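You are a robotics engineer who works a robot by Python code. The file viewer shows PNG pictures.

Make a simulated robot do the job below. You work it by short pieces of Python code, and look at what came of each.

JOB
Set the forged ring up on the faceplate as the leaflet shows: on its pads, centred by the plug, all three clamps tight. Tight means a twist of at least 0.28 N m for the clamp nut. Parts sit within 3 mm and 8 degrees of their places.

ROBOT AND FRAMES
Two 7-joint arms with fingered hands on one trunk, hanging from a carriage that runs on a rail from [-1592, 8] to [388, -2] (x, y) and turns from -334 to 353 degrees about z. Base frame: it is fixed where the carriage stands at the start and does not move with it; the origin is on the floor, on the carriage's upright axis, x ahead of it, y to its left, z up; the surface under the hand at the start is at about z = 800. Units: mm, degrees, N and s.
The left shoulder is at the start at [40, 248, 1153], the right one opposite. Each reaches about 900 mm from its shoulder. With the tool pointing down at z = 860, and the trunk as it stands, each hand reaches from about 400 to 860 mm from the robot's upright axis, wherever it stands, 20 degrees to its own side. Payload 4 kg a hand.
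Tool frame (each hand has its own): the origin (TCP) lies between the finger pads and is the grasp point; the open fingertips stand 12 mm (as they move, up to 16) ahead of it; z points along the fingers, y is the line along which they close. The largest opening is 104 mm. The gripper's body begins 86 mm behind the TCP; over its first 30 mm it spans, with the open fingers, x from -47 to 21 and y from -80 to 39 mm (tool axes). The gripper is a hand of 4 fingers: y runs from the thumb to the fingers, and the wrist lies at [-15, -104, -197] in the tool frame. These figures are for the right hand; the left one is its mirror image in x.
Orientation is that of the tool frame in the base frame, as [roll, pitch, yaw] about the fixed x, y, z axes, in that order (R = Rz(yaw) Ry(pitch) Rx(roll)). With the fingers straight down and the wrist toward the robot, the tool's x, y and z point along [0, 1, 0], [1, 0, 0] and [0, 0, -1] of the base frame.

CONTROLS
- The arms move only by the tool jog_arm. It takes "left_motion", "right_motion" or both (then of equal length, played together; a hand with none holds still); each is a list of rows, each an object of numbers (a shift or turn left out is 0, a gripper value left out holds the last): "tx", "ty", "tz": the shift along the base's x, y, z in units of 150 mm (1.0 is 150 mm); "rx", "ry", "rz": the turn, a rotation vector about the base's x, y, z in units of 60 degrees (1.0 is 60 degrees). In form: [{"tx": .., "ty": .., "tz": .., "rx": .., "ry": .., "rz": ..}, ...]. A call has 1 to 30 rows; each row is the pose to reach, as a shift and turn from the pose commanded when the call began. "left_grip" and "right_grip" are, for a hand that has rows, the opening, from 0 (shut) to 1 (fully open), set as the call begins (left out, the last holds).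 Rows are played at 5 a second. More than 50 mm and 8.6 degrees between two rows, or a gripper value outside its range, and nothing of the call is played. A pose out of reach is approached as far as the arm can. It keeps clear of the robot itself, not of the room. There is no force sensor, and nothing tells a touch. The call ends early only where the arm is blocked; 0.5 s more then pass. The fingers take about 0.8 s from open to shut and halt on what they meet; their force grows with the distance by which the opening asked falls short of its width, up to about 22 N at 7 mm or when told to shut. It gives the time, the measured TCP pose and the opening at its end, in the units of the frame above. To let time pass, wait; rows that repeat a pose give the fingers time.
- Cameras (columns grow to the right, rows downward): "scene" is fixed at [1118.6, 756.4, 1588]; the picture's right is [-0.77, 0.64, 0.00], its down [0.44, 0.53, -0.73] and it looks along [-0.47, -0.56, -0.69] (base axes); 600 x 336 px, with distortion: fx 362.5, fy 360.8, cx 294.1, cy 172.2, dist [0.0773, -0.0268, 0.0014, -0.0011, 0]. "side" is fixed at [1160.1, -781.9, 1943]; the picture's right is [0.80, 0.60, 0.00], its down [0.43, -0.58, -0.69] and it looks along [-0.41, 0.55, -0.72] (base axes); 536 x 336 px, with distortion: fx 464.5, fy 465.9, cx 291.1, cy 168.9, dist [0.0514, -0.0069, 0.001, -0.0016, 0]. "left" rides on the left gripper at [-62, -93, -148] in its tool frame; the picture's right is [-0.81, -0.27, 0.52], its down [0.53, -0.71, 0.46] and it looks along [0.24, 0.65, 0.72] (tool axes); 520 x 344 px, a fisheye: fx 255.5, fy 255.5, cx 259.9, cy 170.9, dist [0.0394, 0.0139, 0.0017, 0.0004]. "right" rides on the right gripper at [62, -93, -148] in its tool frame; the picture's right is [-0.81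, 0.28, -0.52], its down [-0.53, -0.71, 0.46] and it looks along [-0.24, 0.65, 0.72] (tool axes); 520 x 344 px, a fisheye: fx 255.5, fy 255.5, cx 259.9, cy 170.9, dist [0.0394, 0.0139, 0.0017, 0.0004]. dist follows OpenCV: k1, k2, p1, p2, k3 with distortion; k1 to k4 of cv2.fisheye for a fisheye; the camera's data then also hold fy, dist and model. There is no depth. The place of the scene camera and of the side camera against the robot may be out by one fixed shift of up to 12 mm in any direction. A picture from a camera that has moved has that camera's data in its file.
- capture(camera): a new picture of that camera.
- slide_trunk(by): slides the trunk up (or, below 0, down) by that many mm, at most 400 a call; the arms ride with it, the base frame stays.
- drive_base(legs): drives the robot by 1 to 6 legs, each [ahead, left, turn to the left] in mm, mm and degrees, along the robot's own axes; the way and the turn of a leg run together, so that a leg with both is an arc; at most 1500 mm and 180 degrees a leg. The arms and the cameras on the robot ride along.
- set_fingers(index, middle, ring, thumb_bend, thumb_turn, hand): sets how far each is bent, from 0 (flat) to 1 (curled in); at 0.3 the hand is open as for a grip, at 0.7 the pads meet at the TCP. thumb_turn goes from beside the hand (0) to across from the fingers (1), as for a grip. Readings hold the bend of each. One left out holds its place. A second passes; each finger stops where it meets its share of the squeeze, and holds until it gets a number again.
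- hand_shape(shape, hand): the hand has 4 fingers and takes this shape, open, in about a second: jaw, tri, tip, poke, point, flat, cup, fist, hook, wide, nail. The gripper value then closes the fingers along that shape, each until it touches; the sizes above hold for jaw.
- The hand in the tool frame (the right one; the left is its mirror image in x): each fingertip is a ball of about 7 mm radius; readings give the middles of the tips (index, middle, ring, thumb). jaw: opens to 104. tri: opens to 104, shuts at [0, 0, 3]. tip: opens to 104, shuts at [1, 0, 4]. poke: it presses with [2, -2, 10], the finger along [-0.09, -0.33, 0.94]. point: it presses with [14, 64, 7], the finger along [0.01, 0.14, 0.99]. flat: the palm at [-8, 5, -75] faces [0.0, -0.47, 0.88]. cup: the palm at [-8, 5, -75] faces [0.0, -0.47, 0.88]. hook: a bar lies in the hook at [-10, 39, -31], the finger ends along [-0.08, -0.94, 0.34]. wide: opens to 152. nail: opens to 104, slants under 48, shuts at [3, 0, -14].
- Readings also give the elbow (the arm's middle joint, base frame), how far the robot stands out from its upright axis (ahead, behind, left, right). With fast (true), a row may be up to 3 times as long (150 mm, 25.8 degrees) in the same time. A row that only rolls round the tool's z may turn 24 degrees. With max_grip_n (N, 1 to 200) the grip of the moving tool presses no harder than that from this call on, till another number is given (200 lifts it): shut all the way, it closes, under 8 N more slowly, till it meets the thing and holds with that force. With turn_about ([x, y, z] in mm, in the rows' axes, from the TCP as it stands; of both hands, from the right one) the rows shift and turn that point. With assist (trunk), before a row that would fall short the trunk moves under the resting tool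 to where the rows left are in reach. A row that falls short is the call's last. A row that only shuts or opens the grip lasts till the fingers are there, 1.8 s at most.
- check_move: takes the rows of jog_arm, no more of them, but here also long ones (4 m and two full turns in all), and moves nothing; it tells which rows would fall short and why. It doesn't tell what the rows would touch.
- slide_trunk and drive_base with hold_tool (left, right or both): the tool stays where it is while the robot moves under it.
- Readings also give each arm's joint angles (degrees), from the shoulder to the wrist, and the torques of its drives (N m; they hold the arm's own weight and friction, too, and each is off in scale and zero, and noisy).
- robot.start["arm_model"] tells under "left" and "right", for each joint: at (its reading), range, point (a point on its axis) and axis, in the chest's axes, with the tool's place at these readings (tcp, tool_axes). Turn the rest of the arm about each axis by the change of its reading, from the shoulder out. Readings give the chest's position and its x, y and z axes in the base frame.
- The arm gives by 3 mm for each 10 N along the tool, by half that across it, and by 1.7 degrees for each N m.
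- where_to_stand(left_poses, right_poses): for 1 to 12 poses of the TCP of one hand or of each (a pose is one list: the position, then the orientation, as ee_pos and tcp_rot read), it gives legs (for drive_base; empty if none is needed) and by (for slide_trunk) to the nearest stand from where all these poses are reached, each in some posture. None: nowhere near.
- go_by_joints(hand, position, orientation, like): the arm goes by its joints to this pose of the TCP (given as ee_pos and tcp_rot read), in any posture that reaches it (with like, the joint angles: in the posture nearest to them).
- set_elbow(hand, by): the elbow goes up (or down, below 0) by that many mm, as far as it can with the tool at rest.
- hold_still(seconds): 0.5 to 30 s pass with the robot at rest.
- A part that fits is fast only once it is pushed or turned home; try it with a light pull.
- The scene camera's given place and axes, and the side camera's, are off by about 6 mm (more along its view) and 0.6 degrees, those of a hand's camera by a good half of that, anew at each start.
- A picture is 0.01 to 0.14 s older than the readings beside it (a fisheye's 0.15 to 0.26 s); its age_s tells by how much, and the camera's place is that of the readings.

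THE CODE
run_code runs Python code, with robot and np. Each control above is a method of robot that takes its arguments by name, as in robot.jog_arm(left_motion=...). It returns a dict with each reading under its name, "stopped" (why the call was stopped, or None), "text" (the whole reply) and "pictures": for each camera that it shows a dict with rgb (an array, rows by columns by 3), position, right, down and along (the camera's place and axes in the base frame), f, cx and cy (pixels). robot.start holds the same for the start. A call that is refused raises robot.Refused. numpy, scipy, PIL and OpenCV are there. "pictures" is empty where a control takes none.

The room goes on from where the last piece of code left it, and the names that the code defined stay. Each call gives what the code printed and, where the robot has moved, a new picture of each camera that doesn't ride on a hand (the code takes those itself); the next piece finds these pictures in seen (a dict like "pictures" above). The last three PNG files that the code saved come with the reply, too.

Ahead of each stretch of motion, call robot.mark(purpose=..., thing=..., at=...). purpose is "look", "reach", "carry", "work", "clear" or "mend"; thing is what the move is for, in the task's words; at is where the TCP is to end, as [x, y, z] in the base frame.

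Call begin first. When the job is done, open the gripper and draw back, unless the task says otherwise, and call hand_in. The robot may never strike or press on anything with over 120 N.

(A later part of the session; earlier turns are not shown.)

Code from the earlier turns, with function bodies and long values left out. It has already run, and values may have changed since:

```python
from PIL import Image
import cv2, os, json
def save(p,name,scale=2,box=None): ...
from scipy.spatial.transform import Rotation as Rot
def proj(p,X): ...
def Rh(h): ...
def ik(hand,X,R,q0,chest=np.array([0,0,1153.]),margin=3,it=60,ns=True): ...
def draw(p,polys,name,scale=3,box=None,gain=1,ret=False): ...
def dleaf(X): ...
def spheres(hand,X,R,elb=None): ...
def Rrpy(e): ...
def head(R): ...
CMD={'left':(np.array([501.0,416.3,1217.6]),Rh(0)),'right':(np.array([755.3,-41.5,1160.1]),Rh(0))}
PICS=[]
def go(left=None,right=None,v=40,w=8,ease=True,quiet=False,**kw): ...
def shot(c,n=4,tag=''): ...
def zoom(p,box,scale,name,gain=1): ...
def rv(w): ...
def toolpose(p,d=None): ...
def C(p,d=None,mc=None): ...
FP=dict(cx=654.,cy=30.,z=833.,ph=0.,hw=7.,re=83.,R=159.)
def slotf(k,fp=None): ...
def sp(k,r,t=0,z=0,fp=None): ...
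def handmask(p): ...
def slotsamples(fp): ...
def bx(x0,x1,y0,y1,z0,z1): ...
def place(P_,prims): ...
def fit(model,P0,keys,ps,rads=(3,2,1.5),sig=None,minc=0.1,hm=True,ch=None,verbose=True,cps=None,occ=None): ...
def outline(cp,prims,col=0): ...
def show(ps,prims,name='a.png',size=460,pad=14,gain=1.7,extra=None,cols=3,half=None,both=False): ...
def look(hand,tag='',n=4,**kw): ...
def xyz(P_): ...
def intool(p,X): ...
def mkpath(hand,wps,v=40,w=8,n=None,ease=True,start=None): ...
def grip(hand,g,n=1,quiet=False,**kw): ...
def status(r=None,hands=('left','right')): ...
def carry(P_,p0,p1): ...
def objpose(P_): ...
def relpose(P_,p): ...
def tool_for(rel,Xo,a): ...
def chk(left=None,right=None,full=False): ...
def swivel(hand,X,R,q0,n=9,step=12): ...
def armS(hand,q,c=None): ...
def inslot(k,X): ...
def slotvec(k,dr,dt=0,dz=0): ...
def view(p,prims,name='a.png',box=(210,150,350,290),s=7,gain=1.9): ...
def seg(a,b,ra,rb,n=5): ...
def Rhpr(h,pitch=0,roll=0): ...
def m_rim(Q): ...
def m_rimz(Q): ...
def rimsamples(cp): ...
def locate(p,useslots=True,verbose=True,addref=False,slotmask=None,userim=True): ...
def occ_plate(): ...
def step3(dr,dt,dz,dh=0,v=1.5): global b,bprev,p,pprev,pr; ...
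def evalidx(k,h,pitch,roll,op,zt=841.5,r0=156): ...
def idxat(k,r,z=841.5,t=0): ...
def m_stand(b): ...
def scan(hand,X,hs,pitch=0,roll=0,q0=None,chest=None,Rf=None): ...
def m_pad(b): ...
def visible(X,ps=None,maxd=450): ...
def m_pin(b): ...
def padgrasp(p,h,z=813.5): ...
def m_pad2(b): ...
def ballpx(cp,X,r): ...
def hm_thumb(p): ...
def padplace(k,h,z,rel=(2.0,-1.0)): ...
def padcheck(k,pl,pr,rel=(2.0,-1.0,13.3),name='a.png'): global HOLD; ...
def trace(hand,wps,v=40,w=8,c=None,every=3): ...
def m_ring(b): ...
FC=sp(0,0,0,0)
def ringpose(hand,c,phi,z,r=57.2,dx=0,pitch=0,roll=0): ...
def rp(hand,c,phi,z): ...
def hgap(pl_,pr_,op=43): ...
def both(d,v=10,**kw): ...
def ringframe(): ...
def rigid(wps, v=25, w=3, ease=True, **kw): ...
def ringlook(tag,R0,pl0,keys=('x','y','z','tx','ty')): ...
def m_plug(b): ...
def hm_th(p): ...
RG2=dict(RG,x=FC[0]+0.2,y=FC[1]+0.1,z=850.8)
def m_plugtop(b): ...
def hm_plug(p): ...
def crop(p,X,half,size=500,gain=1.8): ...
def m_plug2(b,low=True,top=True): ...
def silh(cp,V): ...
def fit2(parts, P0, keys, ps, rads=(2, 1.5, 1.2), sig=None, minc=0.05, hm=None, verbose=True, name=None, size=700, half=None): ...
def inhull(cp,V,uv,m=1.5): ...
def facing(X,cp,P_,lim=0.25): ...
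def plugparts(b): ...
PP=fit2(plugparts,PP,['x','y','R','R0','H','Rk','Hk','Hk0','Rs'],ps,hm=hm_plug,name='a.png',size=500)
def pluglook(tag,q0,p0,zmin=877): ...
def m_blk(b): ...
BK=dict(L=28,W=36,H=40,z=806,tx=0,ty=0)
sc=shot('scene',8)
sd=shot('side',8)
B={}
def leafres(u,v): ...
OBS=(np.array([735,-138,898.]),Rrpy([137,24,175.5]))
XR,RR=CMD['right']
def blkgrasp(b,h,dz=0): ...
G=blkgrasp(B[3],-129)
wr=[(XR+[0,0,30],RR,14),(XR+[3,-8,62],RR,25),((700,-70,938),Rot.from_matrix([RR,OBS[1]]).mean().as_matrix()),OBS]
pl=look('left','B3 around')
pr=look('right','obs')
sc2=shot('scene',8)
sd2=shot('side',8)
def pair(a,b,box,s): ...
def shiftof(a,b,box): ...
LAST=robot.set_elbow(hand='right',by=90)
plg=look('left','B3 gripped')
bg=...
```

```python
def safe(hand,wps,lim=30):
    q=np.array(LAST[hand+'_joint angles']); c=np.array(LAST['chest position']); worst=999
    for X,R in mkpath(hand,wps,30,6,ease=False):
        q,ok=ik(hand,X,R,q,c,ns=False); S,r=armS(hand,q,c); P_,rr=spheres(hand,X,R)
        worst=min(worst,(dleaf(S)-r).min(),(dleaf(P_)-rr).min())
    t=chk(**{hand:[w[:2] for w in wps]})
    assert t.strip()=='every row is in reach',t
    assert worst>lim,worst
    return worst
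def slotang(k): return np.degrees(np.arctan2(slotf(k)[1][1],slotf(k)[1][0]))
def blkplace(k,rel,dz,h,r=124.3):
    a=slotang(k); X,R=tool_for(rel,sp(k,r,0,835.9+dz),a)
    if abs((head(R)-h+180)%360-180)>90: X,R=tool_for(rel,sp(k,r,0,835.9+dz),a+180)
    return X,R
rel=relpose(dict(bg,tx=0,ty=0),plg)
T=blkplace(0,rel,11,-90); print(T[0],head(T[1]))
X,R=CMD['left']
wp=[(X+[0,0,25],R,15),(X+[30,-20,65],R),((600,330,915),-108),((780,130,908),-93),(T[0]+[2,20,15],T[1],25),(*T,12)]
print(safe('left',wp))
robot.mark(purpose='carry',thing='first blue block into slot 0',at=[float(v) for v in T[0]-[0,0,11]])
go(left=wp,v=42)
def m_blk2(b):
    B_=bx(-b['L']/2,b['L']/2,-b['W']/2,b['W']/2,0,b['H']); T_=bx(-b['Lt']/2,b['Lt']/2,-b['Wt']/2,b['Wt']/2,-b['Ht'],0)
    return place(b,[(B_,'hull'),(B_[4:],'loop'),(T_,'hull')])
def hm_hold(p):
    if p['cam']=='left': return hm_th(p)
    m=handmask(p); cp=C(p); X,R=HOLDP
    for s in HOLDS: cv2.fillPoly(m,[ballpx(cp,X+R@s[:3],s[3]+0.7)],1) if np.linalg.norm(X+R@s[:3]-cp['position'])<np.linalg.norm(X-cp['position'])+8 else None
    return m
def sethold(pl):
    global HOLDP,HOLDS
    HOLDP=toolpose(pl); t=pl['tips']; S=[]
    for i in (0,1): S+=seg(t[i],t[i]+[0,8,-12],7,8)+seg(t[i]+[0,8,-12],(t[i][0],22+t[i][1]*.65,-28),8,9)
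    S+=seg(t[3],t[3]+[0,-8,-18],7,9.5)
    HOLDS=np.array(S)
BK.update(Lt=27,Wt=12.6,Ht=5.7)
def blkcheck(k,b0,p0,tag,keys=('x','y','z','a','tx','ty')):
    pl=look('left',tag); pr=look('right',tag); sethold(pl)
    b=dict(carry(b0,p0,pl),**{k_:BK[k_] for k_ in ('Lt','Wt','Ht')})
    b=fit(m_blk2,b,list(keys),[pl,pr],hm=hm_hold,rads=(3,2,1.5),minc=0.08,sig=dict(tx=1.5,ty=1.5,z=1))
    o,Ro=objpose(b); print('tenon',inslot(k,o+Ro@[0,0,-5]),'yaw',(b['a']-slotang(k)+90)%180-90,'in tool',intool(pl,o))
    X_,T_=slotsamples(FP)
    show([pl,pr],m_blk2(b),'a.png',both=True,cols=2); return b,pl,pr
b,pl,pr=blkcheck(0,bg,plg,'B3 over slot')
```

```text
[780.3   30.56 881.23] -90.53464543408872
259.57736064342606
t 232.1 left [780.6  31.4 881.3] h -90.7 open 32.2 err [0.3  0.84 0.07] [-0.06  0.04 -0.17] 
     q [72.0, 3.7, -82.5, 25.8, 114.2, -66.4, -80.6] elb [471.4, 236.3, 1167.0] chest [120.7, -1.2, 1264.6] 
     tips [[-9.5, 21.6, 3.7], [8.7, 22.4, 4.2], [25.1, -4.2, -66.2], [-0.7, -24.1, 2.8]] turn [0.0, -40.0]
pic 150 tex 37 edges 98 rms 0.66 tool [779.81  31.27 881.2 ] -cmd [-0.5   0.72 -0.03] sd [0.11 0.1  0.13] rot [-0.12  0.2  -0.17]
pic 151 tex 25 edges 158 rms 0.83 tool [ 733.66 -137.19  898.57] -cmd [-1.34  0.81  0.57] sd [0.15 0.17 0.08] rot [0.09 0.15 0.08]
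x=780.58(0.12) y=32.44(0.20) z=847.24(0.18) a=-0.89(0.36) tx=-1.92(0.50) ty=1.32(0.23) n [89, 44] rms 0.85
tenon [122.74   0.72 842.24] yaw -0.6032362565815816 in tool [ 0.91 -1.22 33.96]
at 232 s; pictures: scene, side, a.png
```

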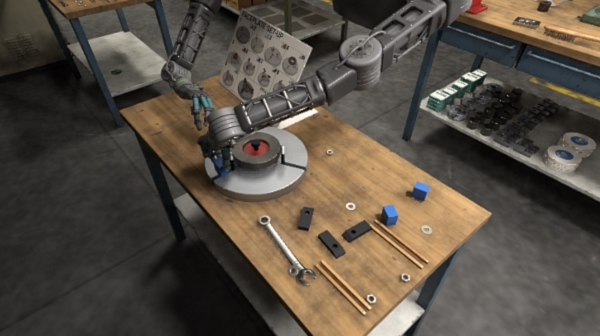

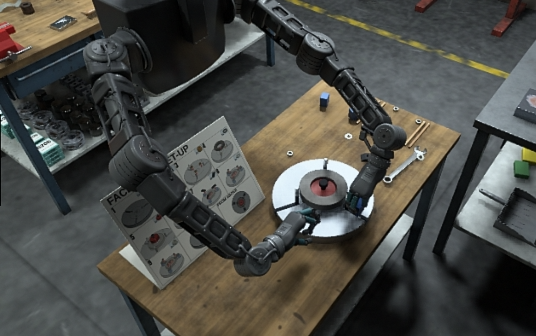

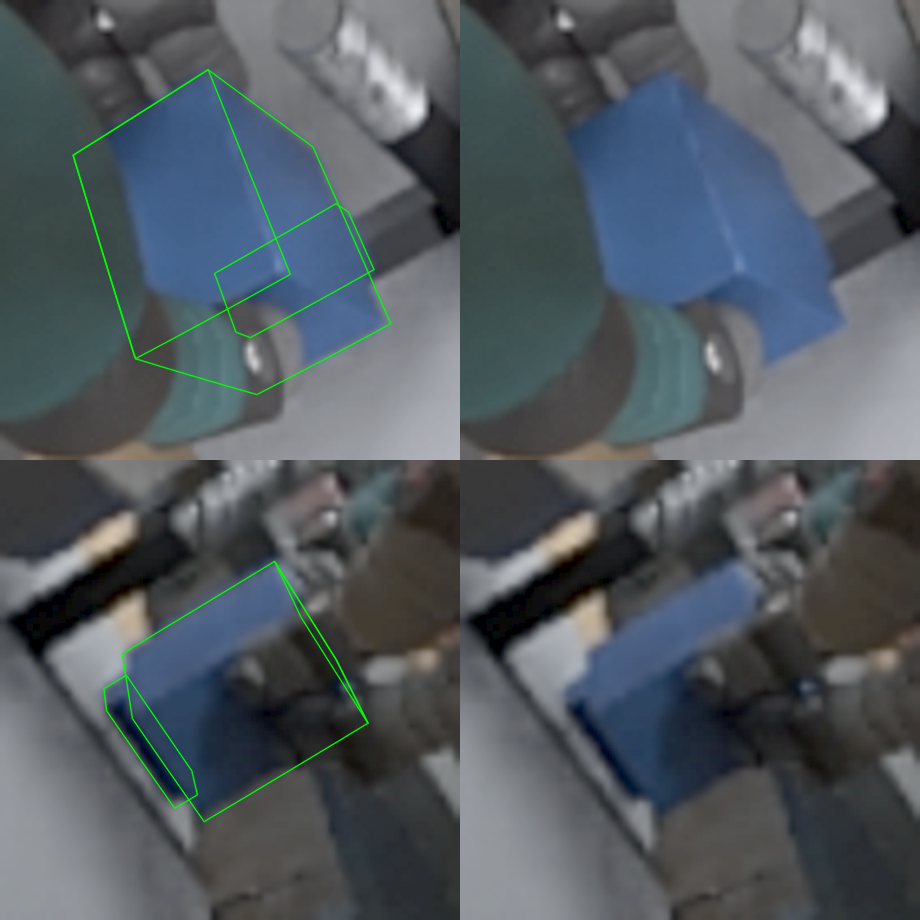

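```python
BLUE=[-1.,-0.3,1.3]
def blkparts(b):
    (B_,_),(L_,_),(T_,_)=m_blk2(b)
    def top(X,uv,cp,P_): 
        H_=cv2.convexHull(np.float32(proj(cp,B_))); return np.array([cv2.pointPolygonTest(H_,(float(a),float(c)),True)>2 for a,c in uv])&(cp['position'][2]>P_['z']+P_['H']+60)
    return [(B_,'hull',lambda X,uv,cp,P_:~inhull(cp,T_,uv,1.0),BLUE),(T_,'hull',lambda X,uv,cp,P_:~inhull(cp,B_,uv,1.0)&(X[:,2]>P_.get('zmin',0)),BLUE),(L_,'loop',top,None)]
# calibrate sizes on the upright pictures with the same edge finder
bb=fit2(blkparts,dict(B[3],**BK),['x','y','a','L','W','H','z','Wt','Lt'],[PICS[130],PICS[145]],hm=hm_th,rads=(2,1.5,1.2),sig=dict(z=0.3,H=0.3,Wt=.5,Lt=1),name='b.png',size=600)
b2=fit2(blkparts,dict(b,**{k:bb[k] for k in ('L','W','H','Wt','Lt')}),['x','y','z','a','tx','ty'],[pl,pr],hm=hm_hold,rads=(3,2,1.5),sig=dict(tx=1.5,ty=1.5,z=1),name='a.png')
o,Ro=objpose(b2); print('tenon',inslot(0,o+Ro@[0,0,-5]),'yaw',(b2['a']-slotang(0)+90)%180-90,'in tool',intool(pl,o))
```

```text
x=342.98(0.05) y=546.43(0.21) a=-36.96(0.17) L=27.84(0.11) W=37.89(0.12) H=39.07(0.19) z=805.73(0.37) Wt=12.57(0.71) Lt=27.16(0.30) n 344 rms 0.45
x=780.24(0.09) y=33.10(0.15) z=850.12(0.17) a=-1.89(0.27) tx=-4.06(0.40) ty=1.10(0.16) n 196 rms 0.80
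tenon [122.42   1.19 845.14] yaw -1.607354859724623 in tool [ 0.55 -1.86 31.08]
at 232 s; pictures: b.png, a.png
```

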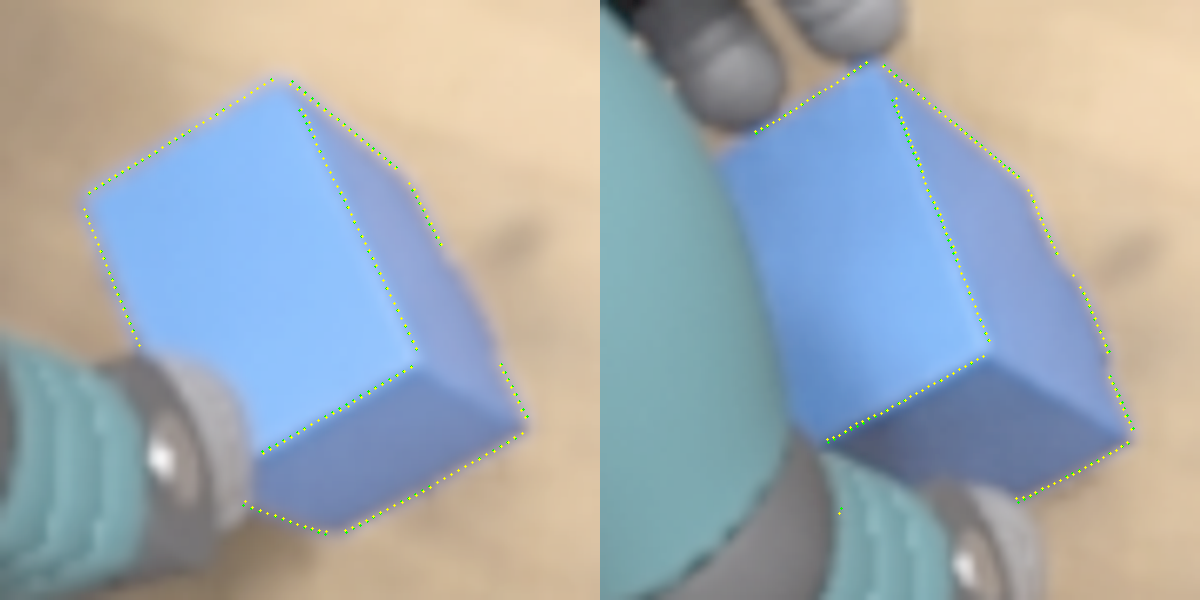

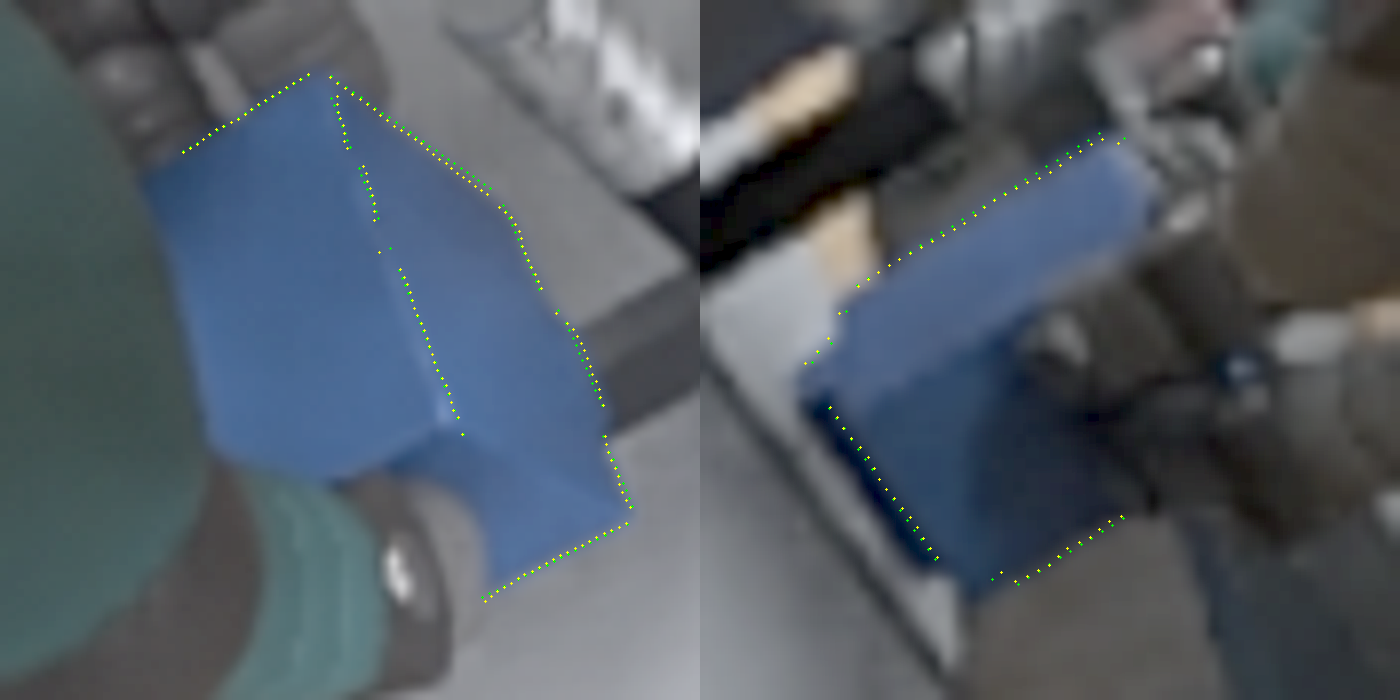

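```python
BK.update(L=27.85,W=37.9,H=39.4,z=805.6,Lt=27.2)
def blksil(b): return blkparts(b)[:2]
def blkin(p,b0,keys=('x','y','a','tx','ty'),name=None,**kw):
    b=fit2(blksil,b0,list(keys),[p],hm=hm_th,rads=(2.5,1.5,1.2),sig=dict(tx=1.5,ty=1.5,z=0.7),name=name,**kw)
    X,Rr=relpose(b,p); Rr=Rr@np.diag([1,-1,-1.]); Rr=Rr if Rr[0,0]>0 else Rr@np.diag([-1,-1,1.])
    print('   in tool',X,np.degrees(Rot.from_matrix(Rr).as_rotvec())); return b
bg=blkin(plg,dict(bg,**BK))
b=blkin(pl,carry(bg,plg,pl),name='a.png')
o,Ro=objpose(b); print('tenon',inslot(0,o+Ro@[0,0,-5]),'yaw',(b['a']-slotang(0)+90)%180-90)
show([pr],m_blk2(b),'b.png',both=True)
Image.fromarray(pair(plg,pl,(240,180,320,270),9)).save('c.png')
```

```text
x=343.33(0.10) y=546.46(0.13) a=-37.36(0.36) tx=-0.20(0.42) ty=0.62(0.35) n 99 rms 0.33
   in tool [ 1.78 -0.85 34.43] [-0.59 -0.31  0.12]
x=780.95(0.09) y=32.13(0.15) a=-1.79(0.41) tx=-1.28(0.43) ty=2.11(0.36) n 99 rms 0.56
   in tool [ 1.29 -0.91 34.43] [-1.27 -1.82  1.08]
tenon [123.05   0.47 841.76] yaw -1.5063310584610008
at 232 s; pictures: a.png, b.png, c.png
```

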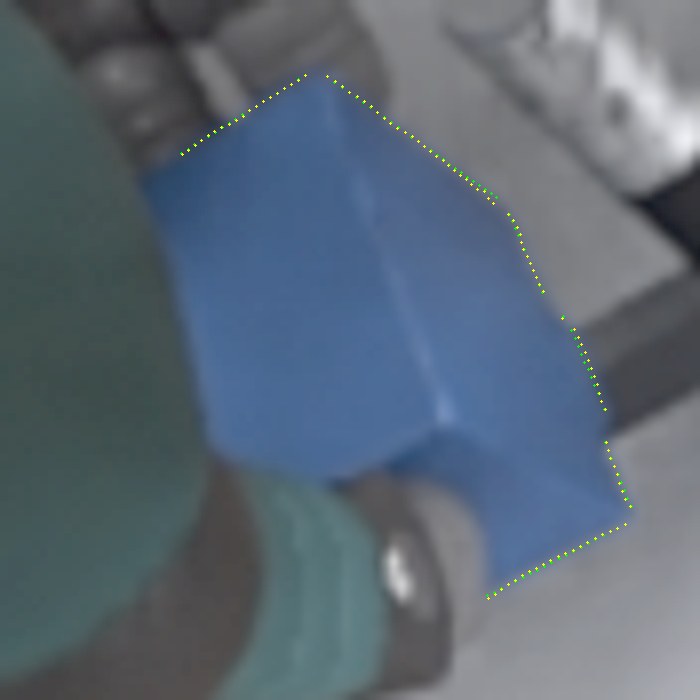

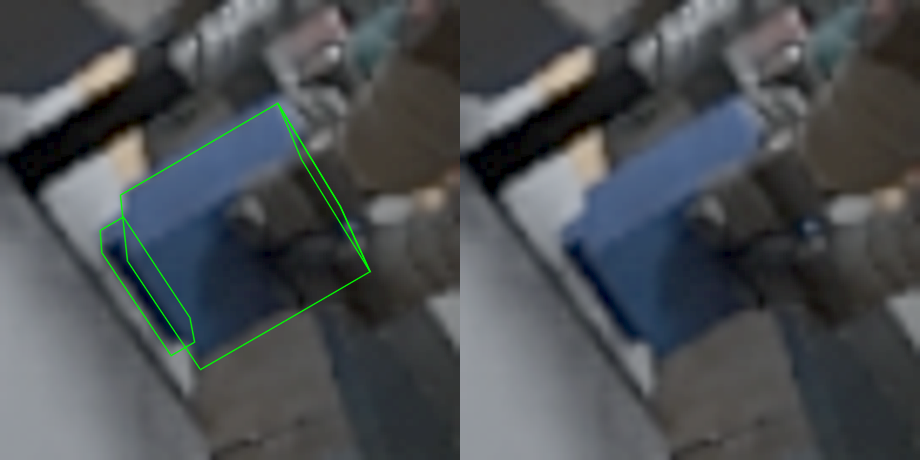

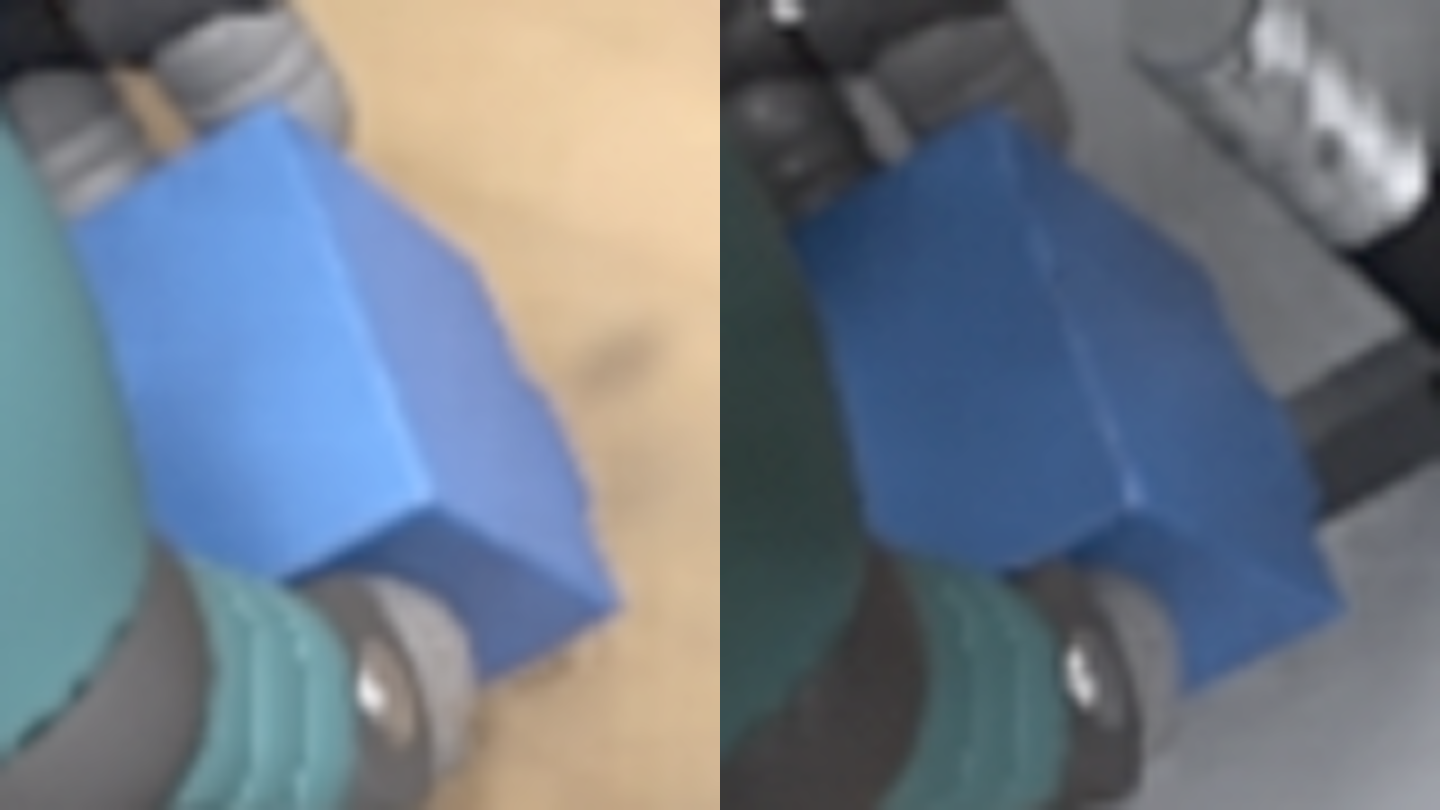

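```python
X,R=CMD['left']; d=slotvec(0,1.2,-0.6,0); R2=rv([0,0,1.0])@R
go(left=[(X+d+[0,0,-3],R2,3),(X+d+[0,0,-9],R2,3)],v=3)
def blk2(k,b0,p0,tag,zmin=0):
    pl=look('left',tag); pr=look('right',tag)
    b=blkin(pl,dict(carry(b0,p0,pl),zmin=zmin)); o,Ro=objpose(b); print('tenon',inslot(k,o+Ro@[0,0,-5]),'body z',o[2],'yaw',(b['a']-slotang(k)+90)%180-90)
    show([pl,pr],m_blk2(b),'a.png',both=True,cols=2); return b,pl,pr
b,pl,pr=blk2(0,b,pl,'B3 entering')
```

```text
t 233.5 left [781.   31.3 871.6] h -89.5 open 32.2 err [-0.5   1.35 -0.63] [-0.16  0.14  0.03] 
     q [71.2, 2.5, -82.1, 23.4, 114.0, -65.6, -81.1] elb [471.2, 233.0, 1162.4] chest [120.6, -1.1, 1264.6] 
     tips [[-9.5, 21.6, 3.7], [8.7, 22.4, 4.2], [25.1, -4.2, -66.2], [-0.7, -24.1, 2.8]] turn [0.0, -40.0]
pic 152 tex 41 edges 86 rms 0.62 tool [781.3   30.41 871.29] -cmd [-0.2   0.46 -0.94] sd [0.11 0.12 0.14] rot [-0.18  0.23  0.04]
pic 153 tex 26 edges 149 rms 0.89 tool [ 733.61 -137.25  898.58] -cmd [-1.39  0.75  0.58] sd [0.16 0.17 0.08] rot [0.1  0.14 0.09]
x=782.37(0.09) y=31.29(0.15) a=-0.48(0.39) tx=-1.50(0.42) ty=2.09(0.36) n 99 rms 0.50
   in tool [ 1.25 -0.94 34.43] [-1.38 -1.8   0.99]
tenon [124.47  -0.39 831.85] body z 836.8490293965298 yaw -0.20191094959879763
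at 234 s; pictures: scene, side, a.png
```

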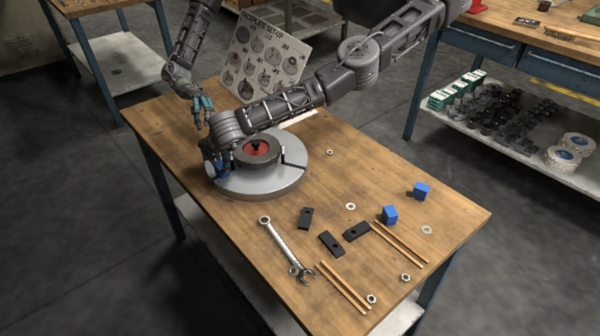

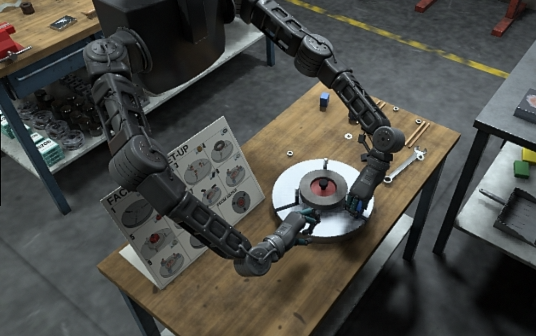

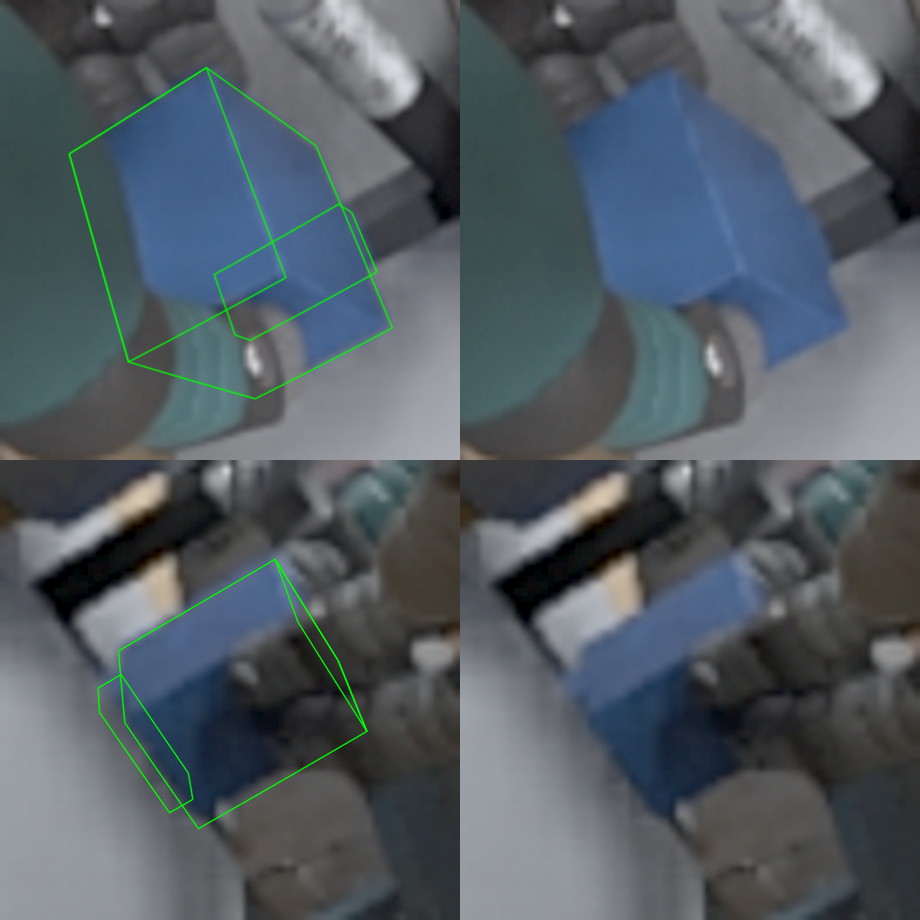

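```python
X,R=CMD['left']
B[2]=fit(m_blk,dict(B[2],**BK),['x','y','a'],[sc,sd,PICS[117]],hm=False,rads=(3,2,1.5),minc=0.08)
B[1]=fit(m_blk,dict(B[1],**BK),['x','y','a'],[sc,sd,PICS[117],PICS[119]],hm=False,rads=(3,2,1.5),minc=0.08)
G=blkgrasp(B[2],-76); print(G[0],head(G[1]))
wp=[(X+[0,0,12],R,10),(X+[0,8,48],R,25),((720,170,925),-88),((480,360,900),-80),(G[0]+[0,0,30],G[1])]
print(safe('left',wp))
go(left=[(X+[0,0,-1.8],R)],v=2,ease=False,quiet=True)
robot.mark(purpose='clear',thing='first blue block',at=[float(v) for v in wp[1][0]])
grip('left',0.52,quiet=True)
go(left=wp[:2],ease=False,quiet=True)
robot.mark(purpose='reach',thing='second blue block',at=[float(v) for v in G[0]])
go(left=wp[2:],v=42)
pA=look('left','over B2',addref=True); pr=look('right','B3 placed')
B[2]=fit2(blkparts,B[2],['x','y','a'],[pA],hm=hm_th,rads=(4,3,2,1.5,1.2),name='a.png')
x=sp(0,124.3,0,835.9); BP={0:dict(BK,x=x[0],y=x[1],z=835.9,a=slotang(0),tx=0,ty=0)}
q=fit(m_blk,BP[0],['x','z','H'],[pr],hm=False,rads=(2,1.5),minc=0.08); print(inslot(0,xyz(q)))
show([pr],m_blk(q),'b.png',both=True); save(pA,'l.png')
```

```text
x=383.09(0.26) y=446.05(0.36) a=19.40(0.92) n [44, 21, 46] rms 0.70
x=520.00(0.19) y=446.70(0.30) a=-27.11(1.36) n [45, 30, 43, 50] rms 0.64
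[383.09 446.05 839.5 ] -70.59999557993498
259.44183493486673
t 240.5 left [381.8 445.4 869.9] h -70.6 open 54.6 err [-1.29 -0.65  0.4 ] [ 0.09  0.03 -0.  ] 
     q [59.5, 108.9, -100.3, 116.2, 130.9, -42.8, -96.8] elb [90.5, 563.2, 1295.2] chest [120.5, 0.0, 1260.2] 
     tips [[-8.8, 34.2, 3.2], [8.9, 33.8, 3.8], [25.1, -7.0, -55.7], [0.0, -35.9, 2.4]] turn [140.0, -90.0]
pic 154 tex 182 edges 100 rms 0.62 tool [383.57 445.69 868.72] -cmd [ 0.48 -0.37 -0.78] sd [0.04 0.06 0.06] rot [ 0.13 -0.06 -0.01]
pic 155 tex 30 edges 139 rms 0.83 tool [ 733.99 -137.44  898.82] -cmd [-1.01  0.56  0.82] sd [0.15 0.14 0.06] rot [0.11 0.12 0.05]
x=384.31(0.05) y=445.98(0.06) a=18.29(0.23) n 199 rms 0.49
x=781.70(0.16) z=835.96(0.23) H=39.99(0.28) n [88] rms 0.75
[123.99  -0.   835.96]
at 240 s; pictures: scene, side, a.png, b.png, l.png
```

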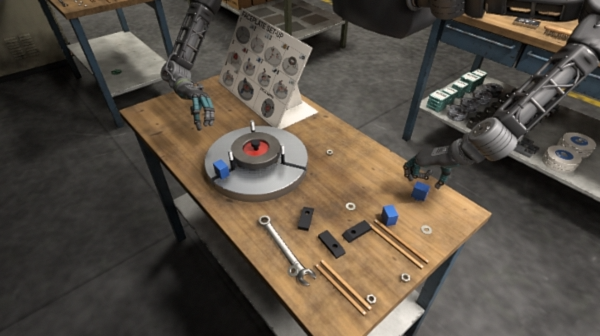

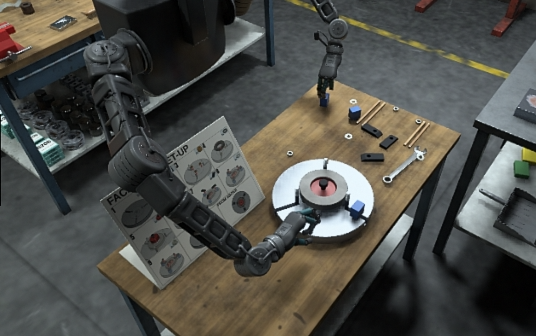

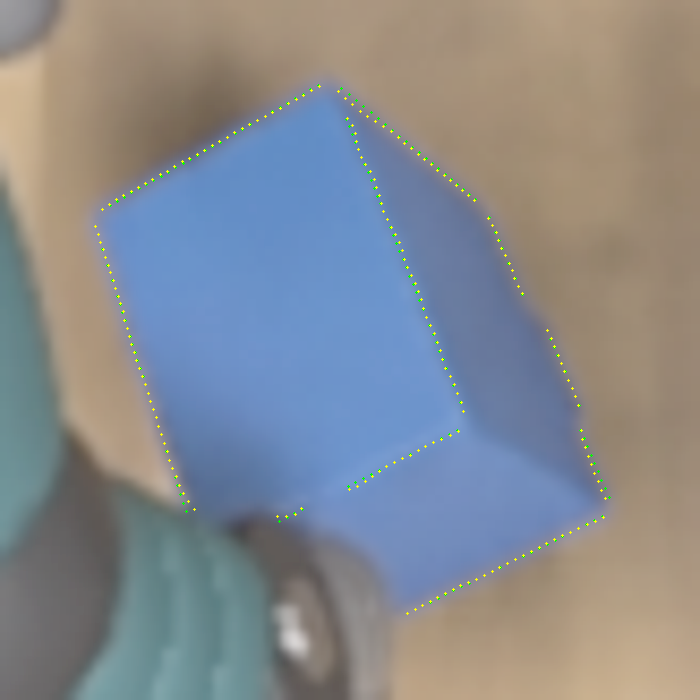

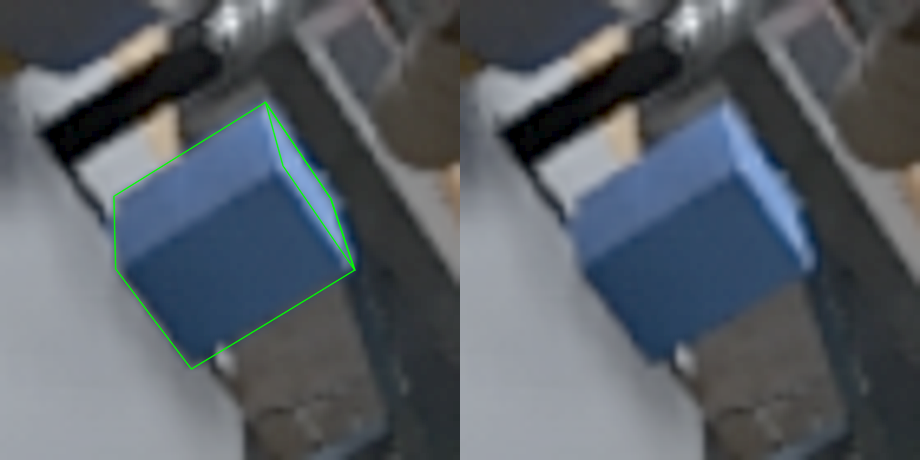

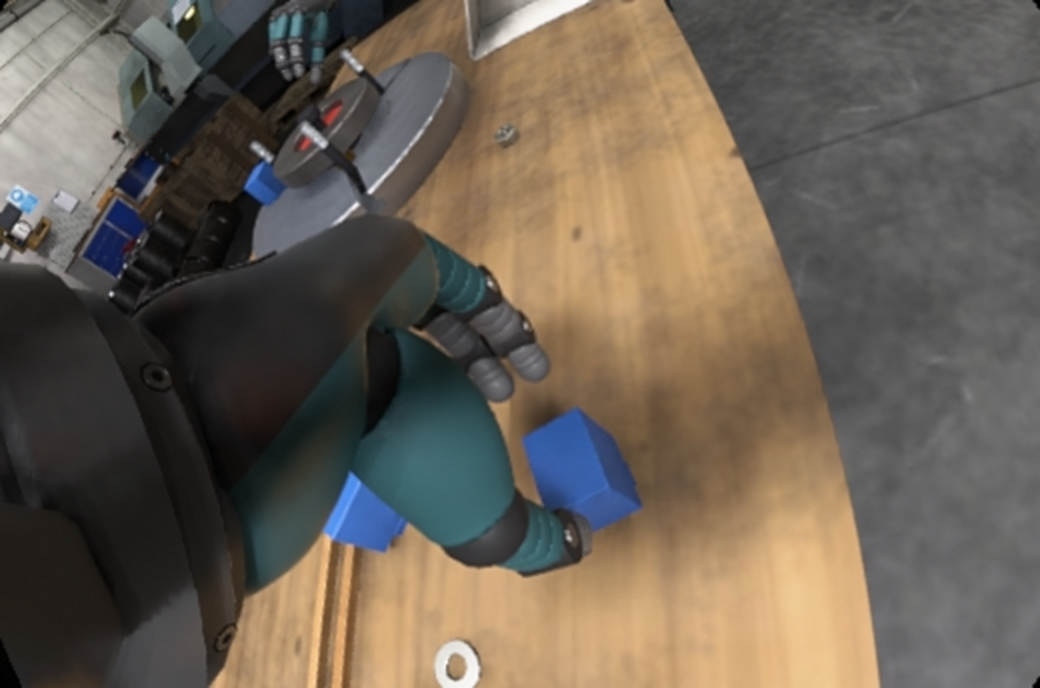

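```python
def blkgrasp2(b,h,roll=0,off=0):
    hh=b['a']+90; hh+=180*np.round((h-hh)/180); R=Rhpr(hh,0,roll)
    return (np.array([b['x'],b['y'],835.8])-off*Rh(hh)[:,0]-R@np.array([0,0,3.6]),R)
G=blkgrasp2(B[2],-72,14,1.0); G=(G[0]+[-0.3,0.3,0.5],G[1])
wp=[(G[0]+[0,0,16],G[1],12),(*G,8)]; print(safe('left',wp))
go(left=wp,w=6)
pl=look('left','B2 around')
b=fit2(blkparts,B[2],['x','y','a'],[pl],hm=hm_th,rads=(2,1.5,1.2)); print(intool(pl,xyz(b)+[0,0,30]))
view(pl,m_blk(b),'a.png',box=(210,150,370,310),s=6,gain=1.5)
```

```text
356.34970523874205
t 242.3 left [381.8 445.6 839.5] h -71.6 open 54.6 err [-0.43 -0.1  -0.29] [0.15 0.16 0.16] 
     q [64.3, 111.2, -112.3, 119.1, 134.7, -27.6, -115.3] elb [73.2, 562.4, 1290.8] chest [120.6, 0.1, 1260.2] 
     tips [[-8.8, 34.2, 3.2], [8.9, 33.8, 3.8], [25.1, -7.0, -55.7], [0.0, -35.9, 2.4]] turn [160.0, -120.0]
pic 156 tex 197 edges 101 rms 0.66 tool [381.84 445.78 840.16] -cmd [-0.39  0.09  0.36] sd [0.03 0.04 0.04] rot [0.13 0.1  0.1 ]
x=384.46(0.07) y=446.14(0.06) a=18.69(0.28) n 177 rms 0.81
[1.42 0.5  5.05]
at 242 s; pictures: scene, side, a.png
```

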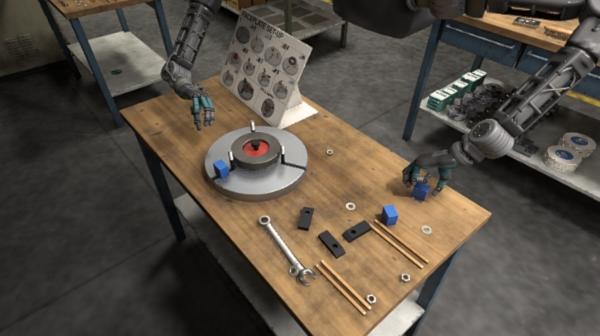

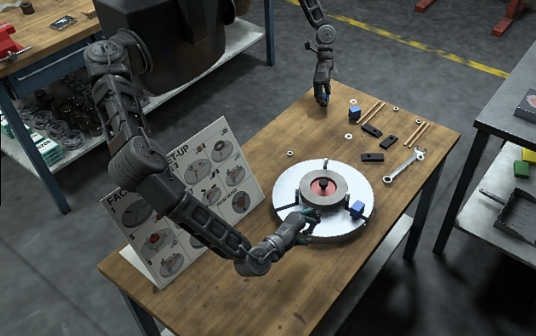

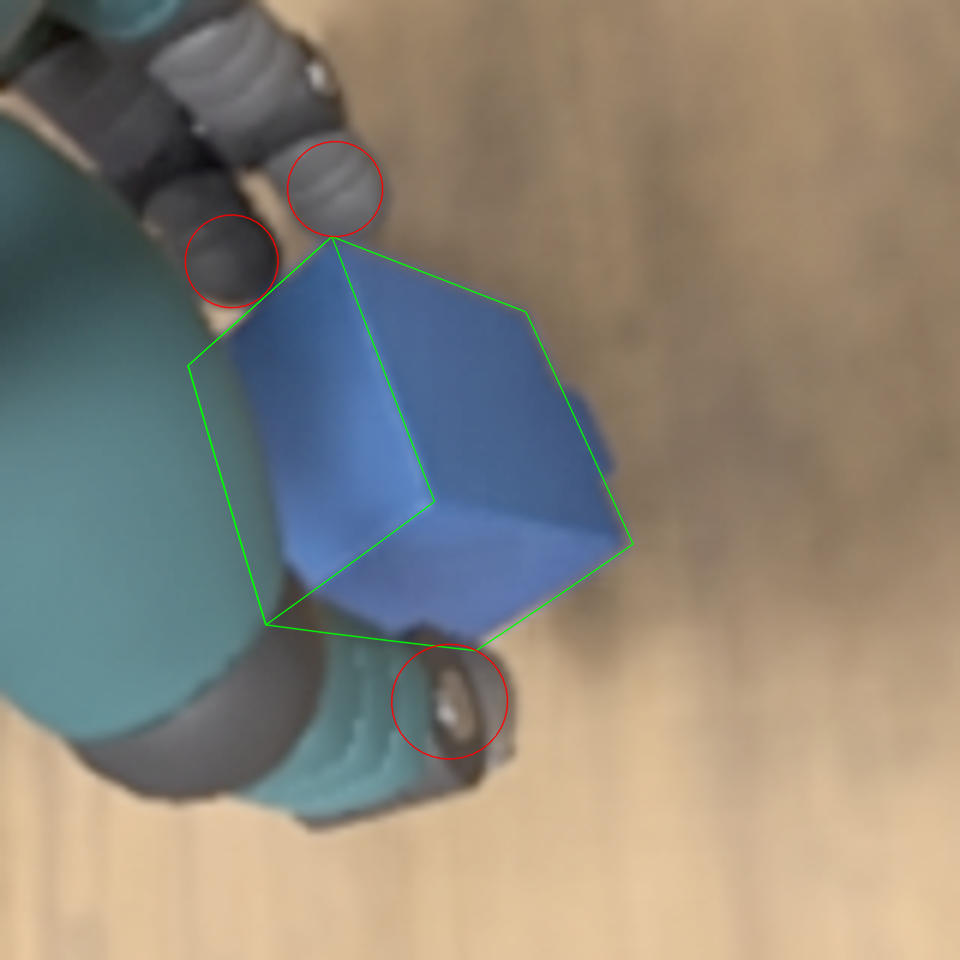

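```python
bb=fit2(blkparts,b,['x','y','a','z','H'],[pA,pl],hm=hm_th,rads=(2,1.5,1.2))
BK.update(z=round(bb['z'],1),H=round(bb['H'],1))
grip('left',0,max_grip_n=10)
plg=look('left','B2 gripped'); bg=blkin(plg,dict(bb))
rel=relpose(dict(bg,tx=0,ty=0),plg)
T=blkplace(2,rel,10.5,-30); print(T[0],head(T[1]))
X,R=CMD['left']
wp=[(X+[0,0,25],R,15),(X+[20,-40,62],R),((520,130,912),rv([0,0,25])@R),(T[0]+[-12,5,26],T[1]),(T[0]+[0,0,14],T[1],15),(*T,10)]
print(safe('left',wp))
robot.mark(purpose='carry',thing='second blue block into slot 2',at=[float(v) for v in T[0]-[0,0,10.5]])
go(left=wp,v=42)
b,pl,pr=blk2(2,bg,plg,'B2 over slot')
zoom(pr,(70,40,230,170),7,'b.png',1.6)
```

```text
x=384.30(0.12) y=446.08(0.09) a=18.23(0.18) z=806.20(0.27) H=38.68(0.15) n 373 rms 0.60
t 244.1 left [381.7 445.3 839.3] h -71.6 open 31.6 err [-0.53 -0.4  -0.49] [0.15 0.16 0.16] 
     q [64.3, 111.2, -112.4, 119.1, 134.7, -27.6, -115.3] elb [73.2, 562.4, 1290.8] chest [120.5, 0.0, 1260.2] 
     tips [[-9.6, 21.8, 3.0], [7.8, 22.3, 3.9], [25.0, -6.8, -60.5], [0.2, -25.9, 2.6]] turn [160.0, -120.0]
pic 157 tex 192 edges 105 rms 0.67 tool [381.82 445.72 839.74] -cmd [-0.41  0.03 -0.06] sd [0.03 0.04 0.04] rot [0.14 0.12 0.11]
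x=383.87(0.11) y=446.92(0.11) a=17.31(0.38) tx=-2.04(0.36) ty=0.97(0.45) n 110 rms 0.40
   in tool [-5.81 -0.39 33.11] [ -1.94 -15.47   0.87]
[594.33 -77.45 879.93] -29.193504069930878
33.80280880827241
t 248.7 left [595.  -76.5 878.9] h -29.2 open 30.2 err [ 0.67  0.95 -1.03] [-0.15 -0.    0.02] 
     q [54.8, 13.4, -84.5, 99.8, 18.3, -80.8, 52.4] elb [423.3, 291.1, 1081.0] chest [120.4, -0.2, 1262.1] 
     tips [[-9.6, 21.8, 3.0], [7.8, 22.3, 3.9], [25.3, -5.1, -65.9], [0.2, -25.9, 2.6]] turn [160.0, -60.0]
pic 158 tex 111 edges 30 rms 0.73 tool [595.07 -77.38 880.19] -cmd [0.73 0.07 0.25] sd [0.09 0.11 0.11] rot [-0.22  0.09  0.05]
pic 159 tex 27 edges 118 rms 0.85 tool [ 733.89 -137.51  898.68] -cmd [-1.11  0.49  0.68] sd [0.16 0.14 0.07] rot [0.11 0.14 0.02]
x=594.82(0.13) y=-75.84(0.11) a=59.67(0.40) tx=-3.89(0.38) ty=-1.84(0.46) n 112 rms 0.74
   in tool [-6.75 -0.88 32.88] [ -3.79 -16.14   0.74]
tenon [125.19   0.46 841.66] body z 846.6430595755081 yaw -0.04570681275771449
at 249 s; pictures: scene, side, a.png, b.png
```

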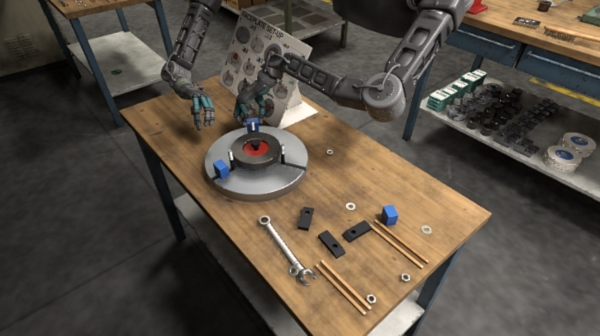

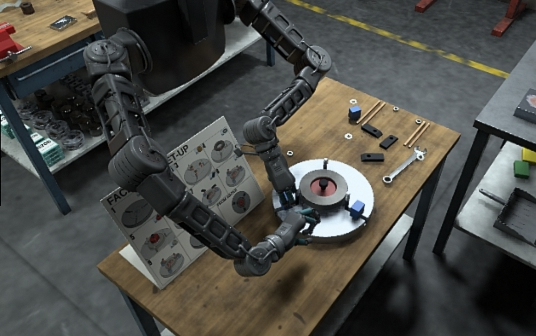

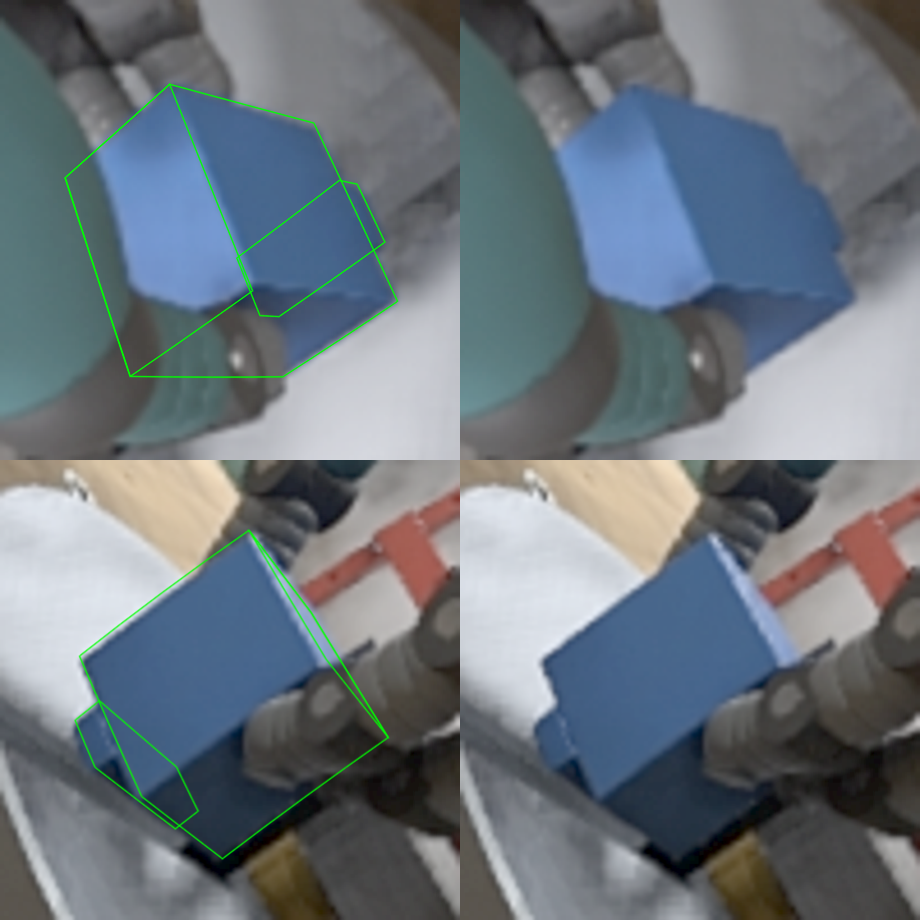

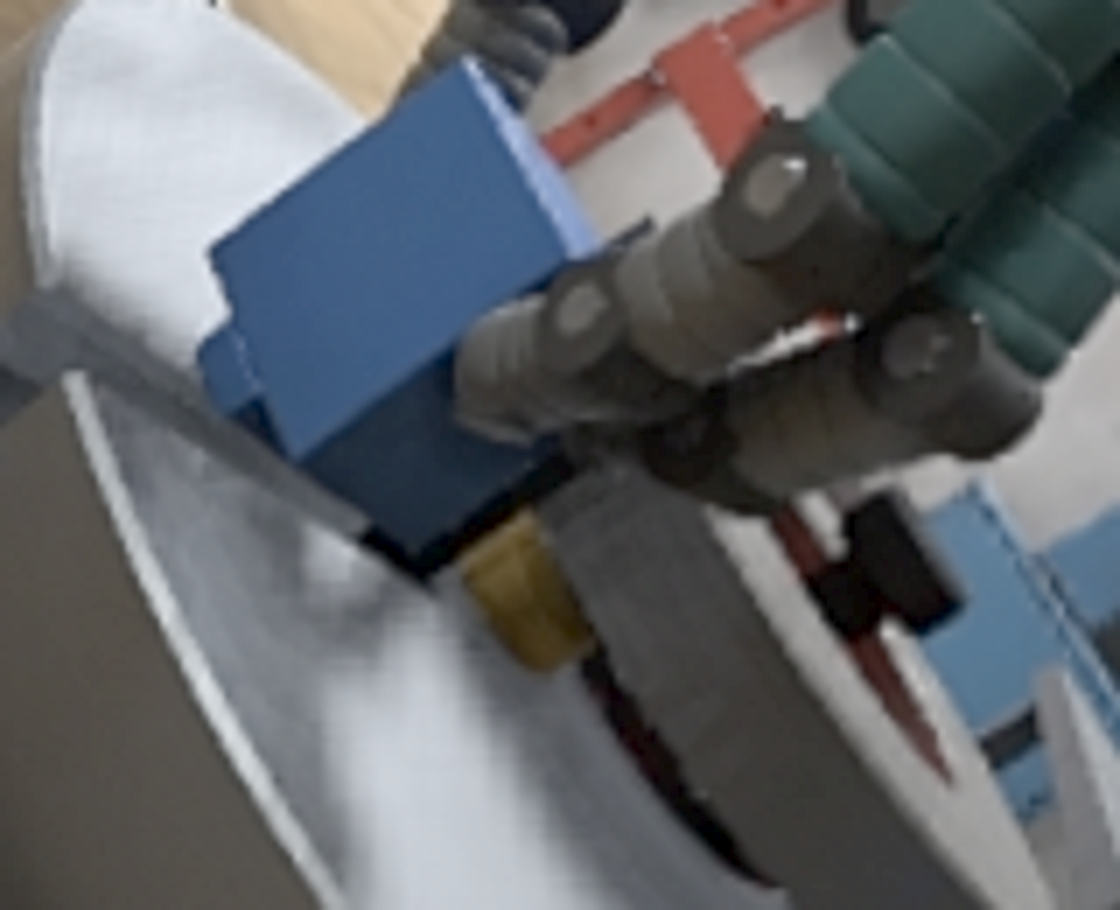

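```python
def blkparts2(b):
    (B_,_),(L_,_),(T_,_)=m_blk2(b); out=[(B_,'hull',lambda X,uv,cp,P_:~inhull(cp,T_,uv,1.0),None),(T_,'hull',lambda X,uv,cp,P_:~inhull(cp,B_,uv,1.0)&(X[:,2]>P_.get('zmin',0)),None)]
    o,R=objpose(b); N=[R@n for n in np.array([[0,-1,0],[1,0,0],[0,1,0],[-1,0,0]],float)]
    for i in range(4):
        j=(i+1)%4
        out.append((B_[[4+i,4+j]],'line',lambda X,uv,cp,P_,n=N[i],t=R[:,2]:((cp['position']-X)@n/np.linalg.norm(cp['position']-X,axis=1)>0.15)&((cp['position']-X)@t/np.linalg.norm(cp['position']-X,axis=1)>0.1),None))
        out.append((B_[[j,4+j]],'line',lambda X,uv,cp,P_,n=N[i],t=N[j]:((cp['position']-X)@n/np.linalg.norm(cp['position']-X,axis=1)>0.15)&((cp['position']-X)@t/np.linalg.norm(cp['position']-X,axis=1)>0.15),None))
    return out
sethold(pl)
b2=fit2(blkparts2,dict(b,Ht=6,Lt=27.6),['x','y','z','a','tx','ty','L','W','H','Wt','Ht'],[pl,pr],hm=hm_hold,rads=(2,1.5,1.2),minc=0.1,sig=dict(tx=2,ty=2,z=1,L=.3,W=.3,H=.5,Wt=1,Ht=1),name='a.png')
def blkrep(k,b):
    o,Ro=objpose(b); u,v=slotf(k)[1:]; t=np.array([b['tx'],b['ty'],0])
    print('tenon',inslot(k,o+Ro@[0,0,-5]),'body z %.1f'%o[2],'yaw %.2f'%((b['a']-slotang(k)+90)%180-90),'tilt about radial %.2f tangential %.2f'%(t@u,t@v))
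blkrep(2,b2)
```

```text
x=595.07(0.07) y=-75.23(0.10) z=845.67(0.11) a=59.87(0.15) tx=-1.81(0.15) ty=-1.34(0.17) L=27.59(0.18) W=37.34(0.09) H=39.39(0.14) Wt=12.29(0.45) Ht=6.02(0.19) n 362 rms 0.64
tenon [124.41   0.23 840.67] body z 845.7 yaw 0.16 tilt about radial 2.07 tangential -0.89
at 249 s; pictures: a.png
```

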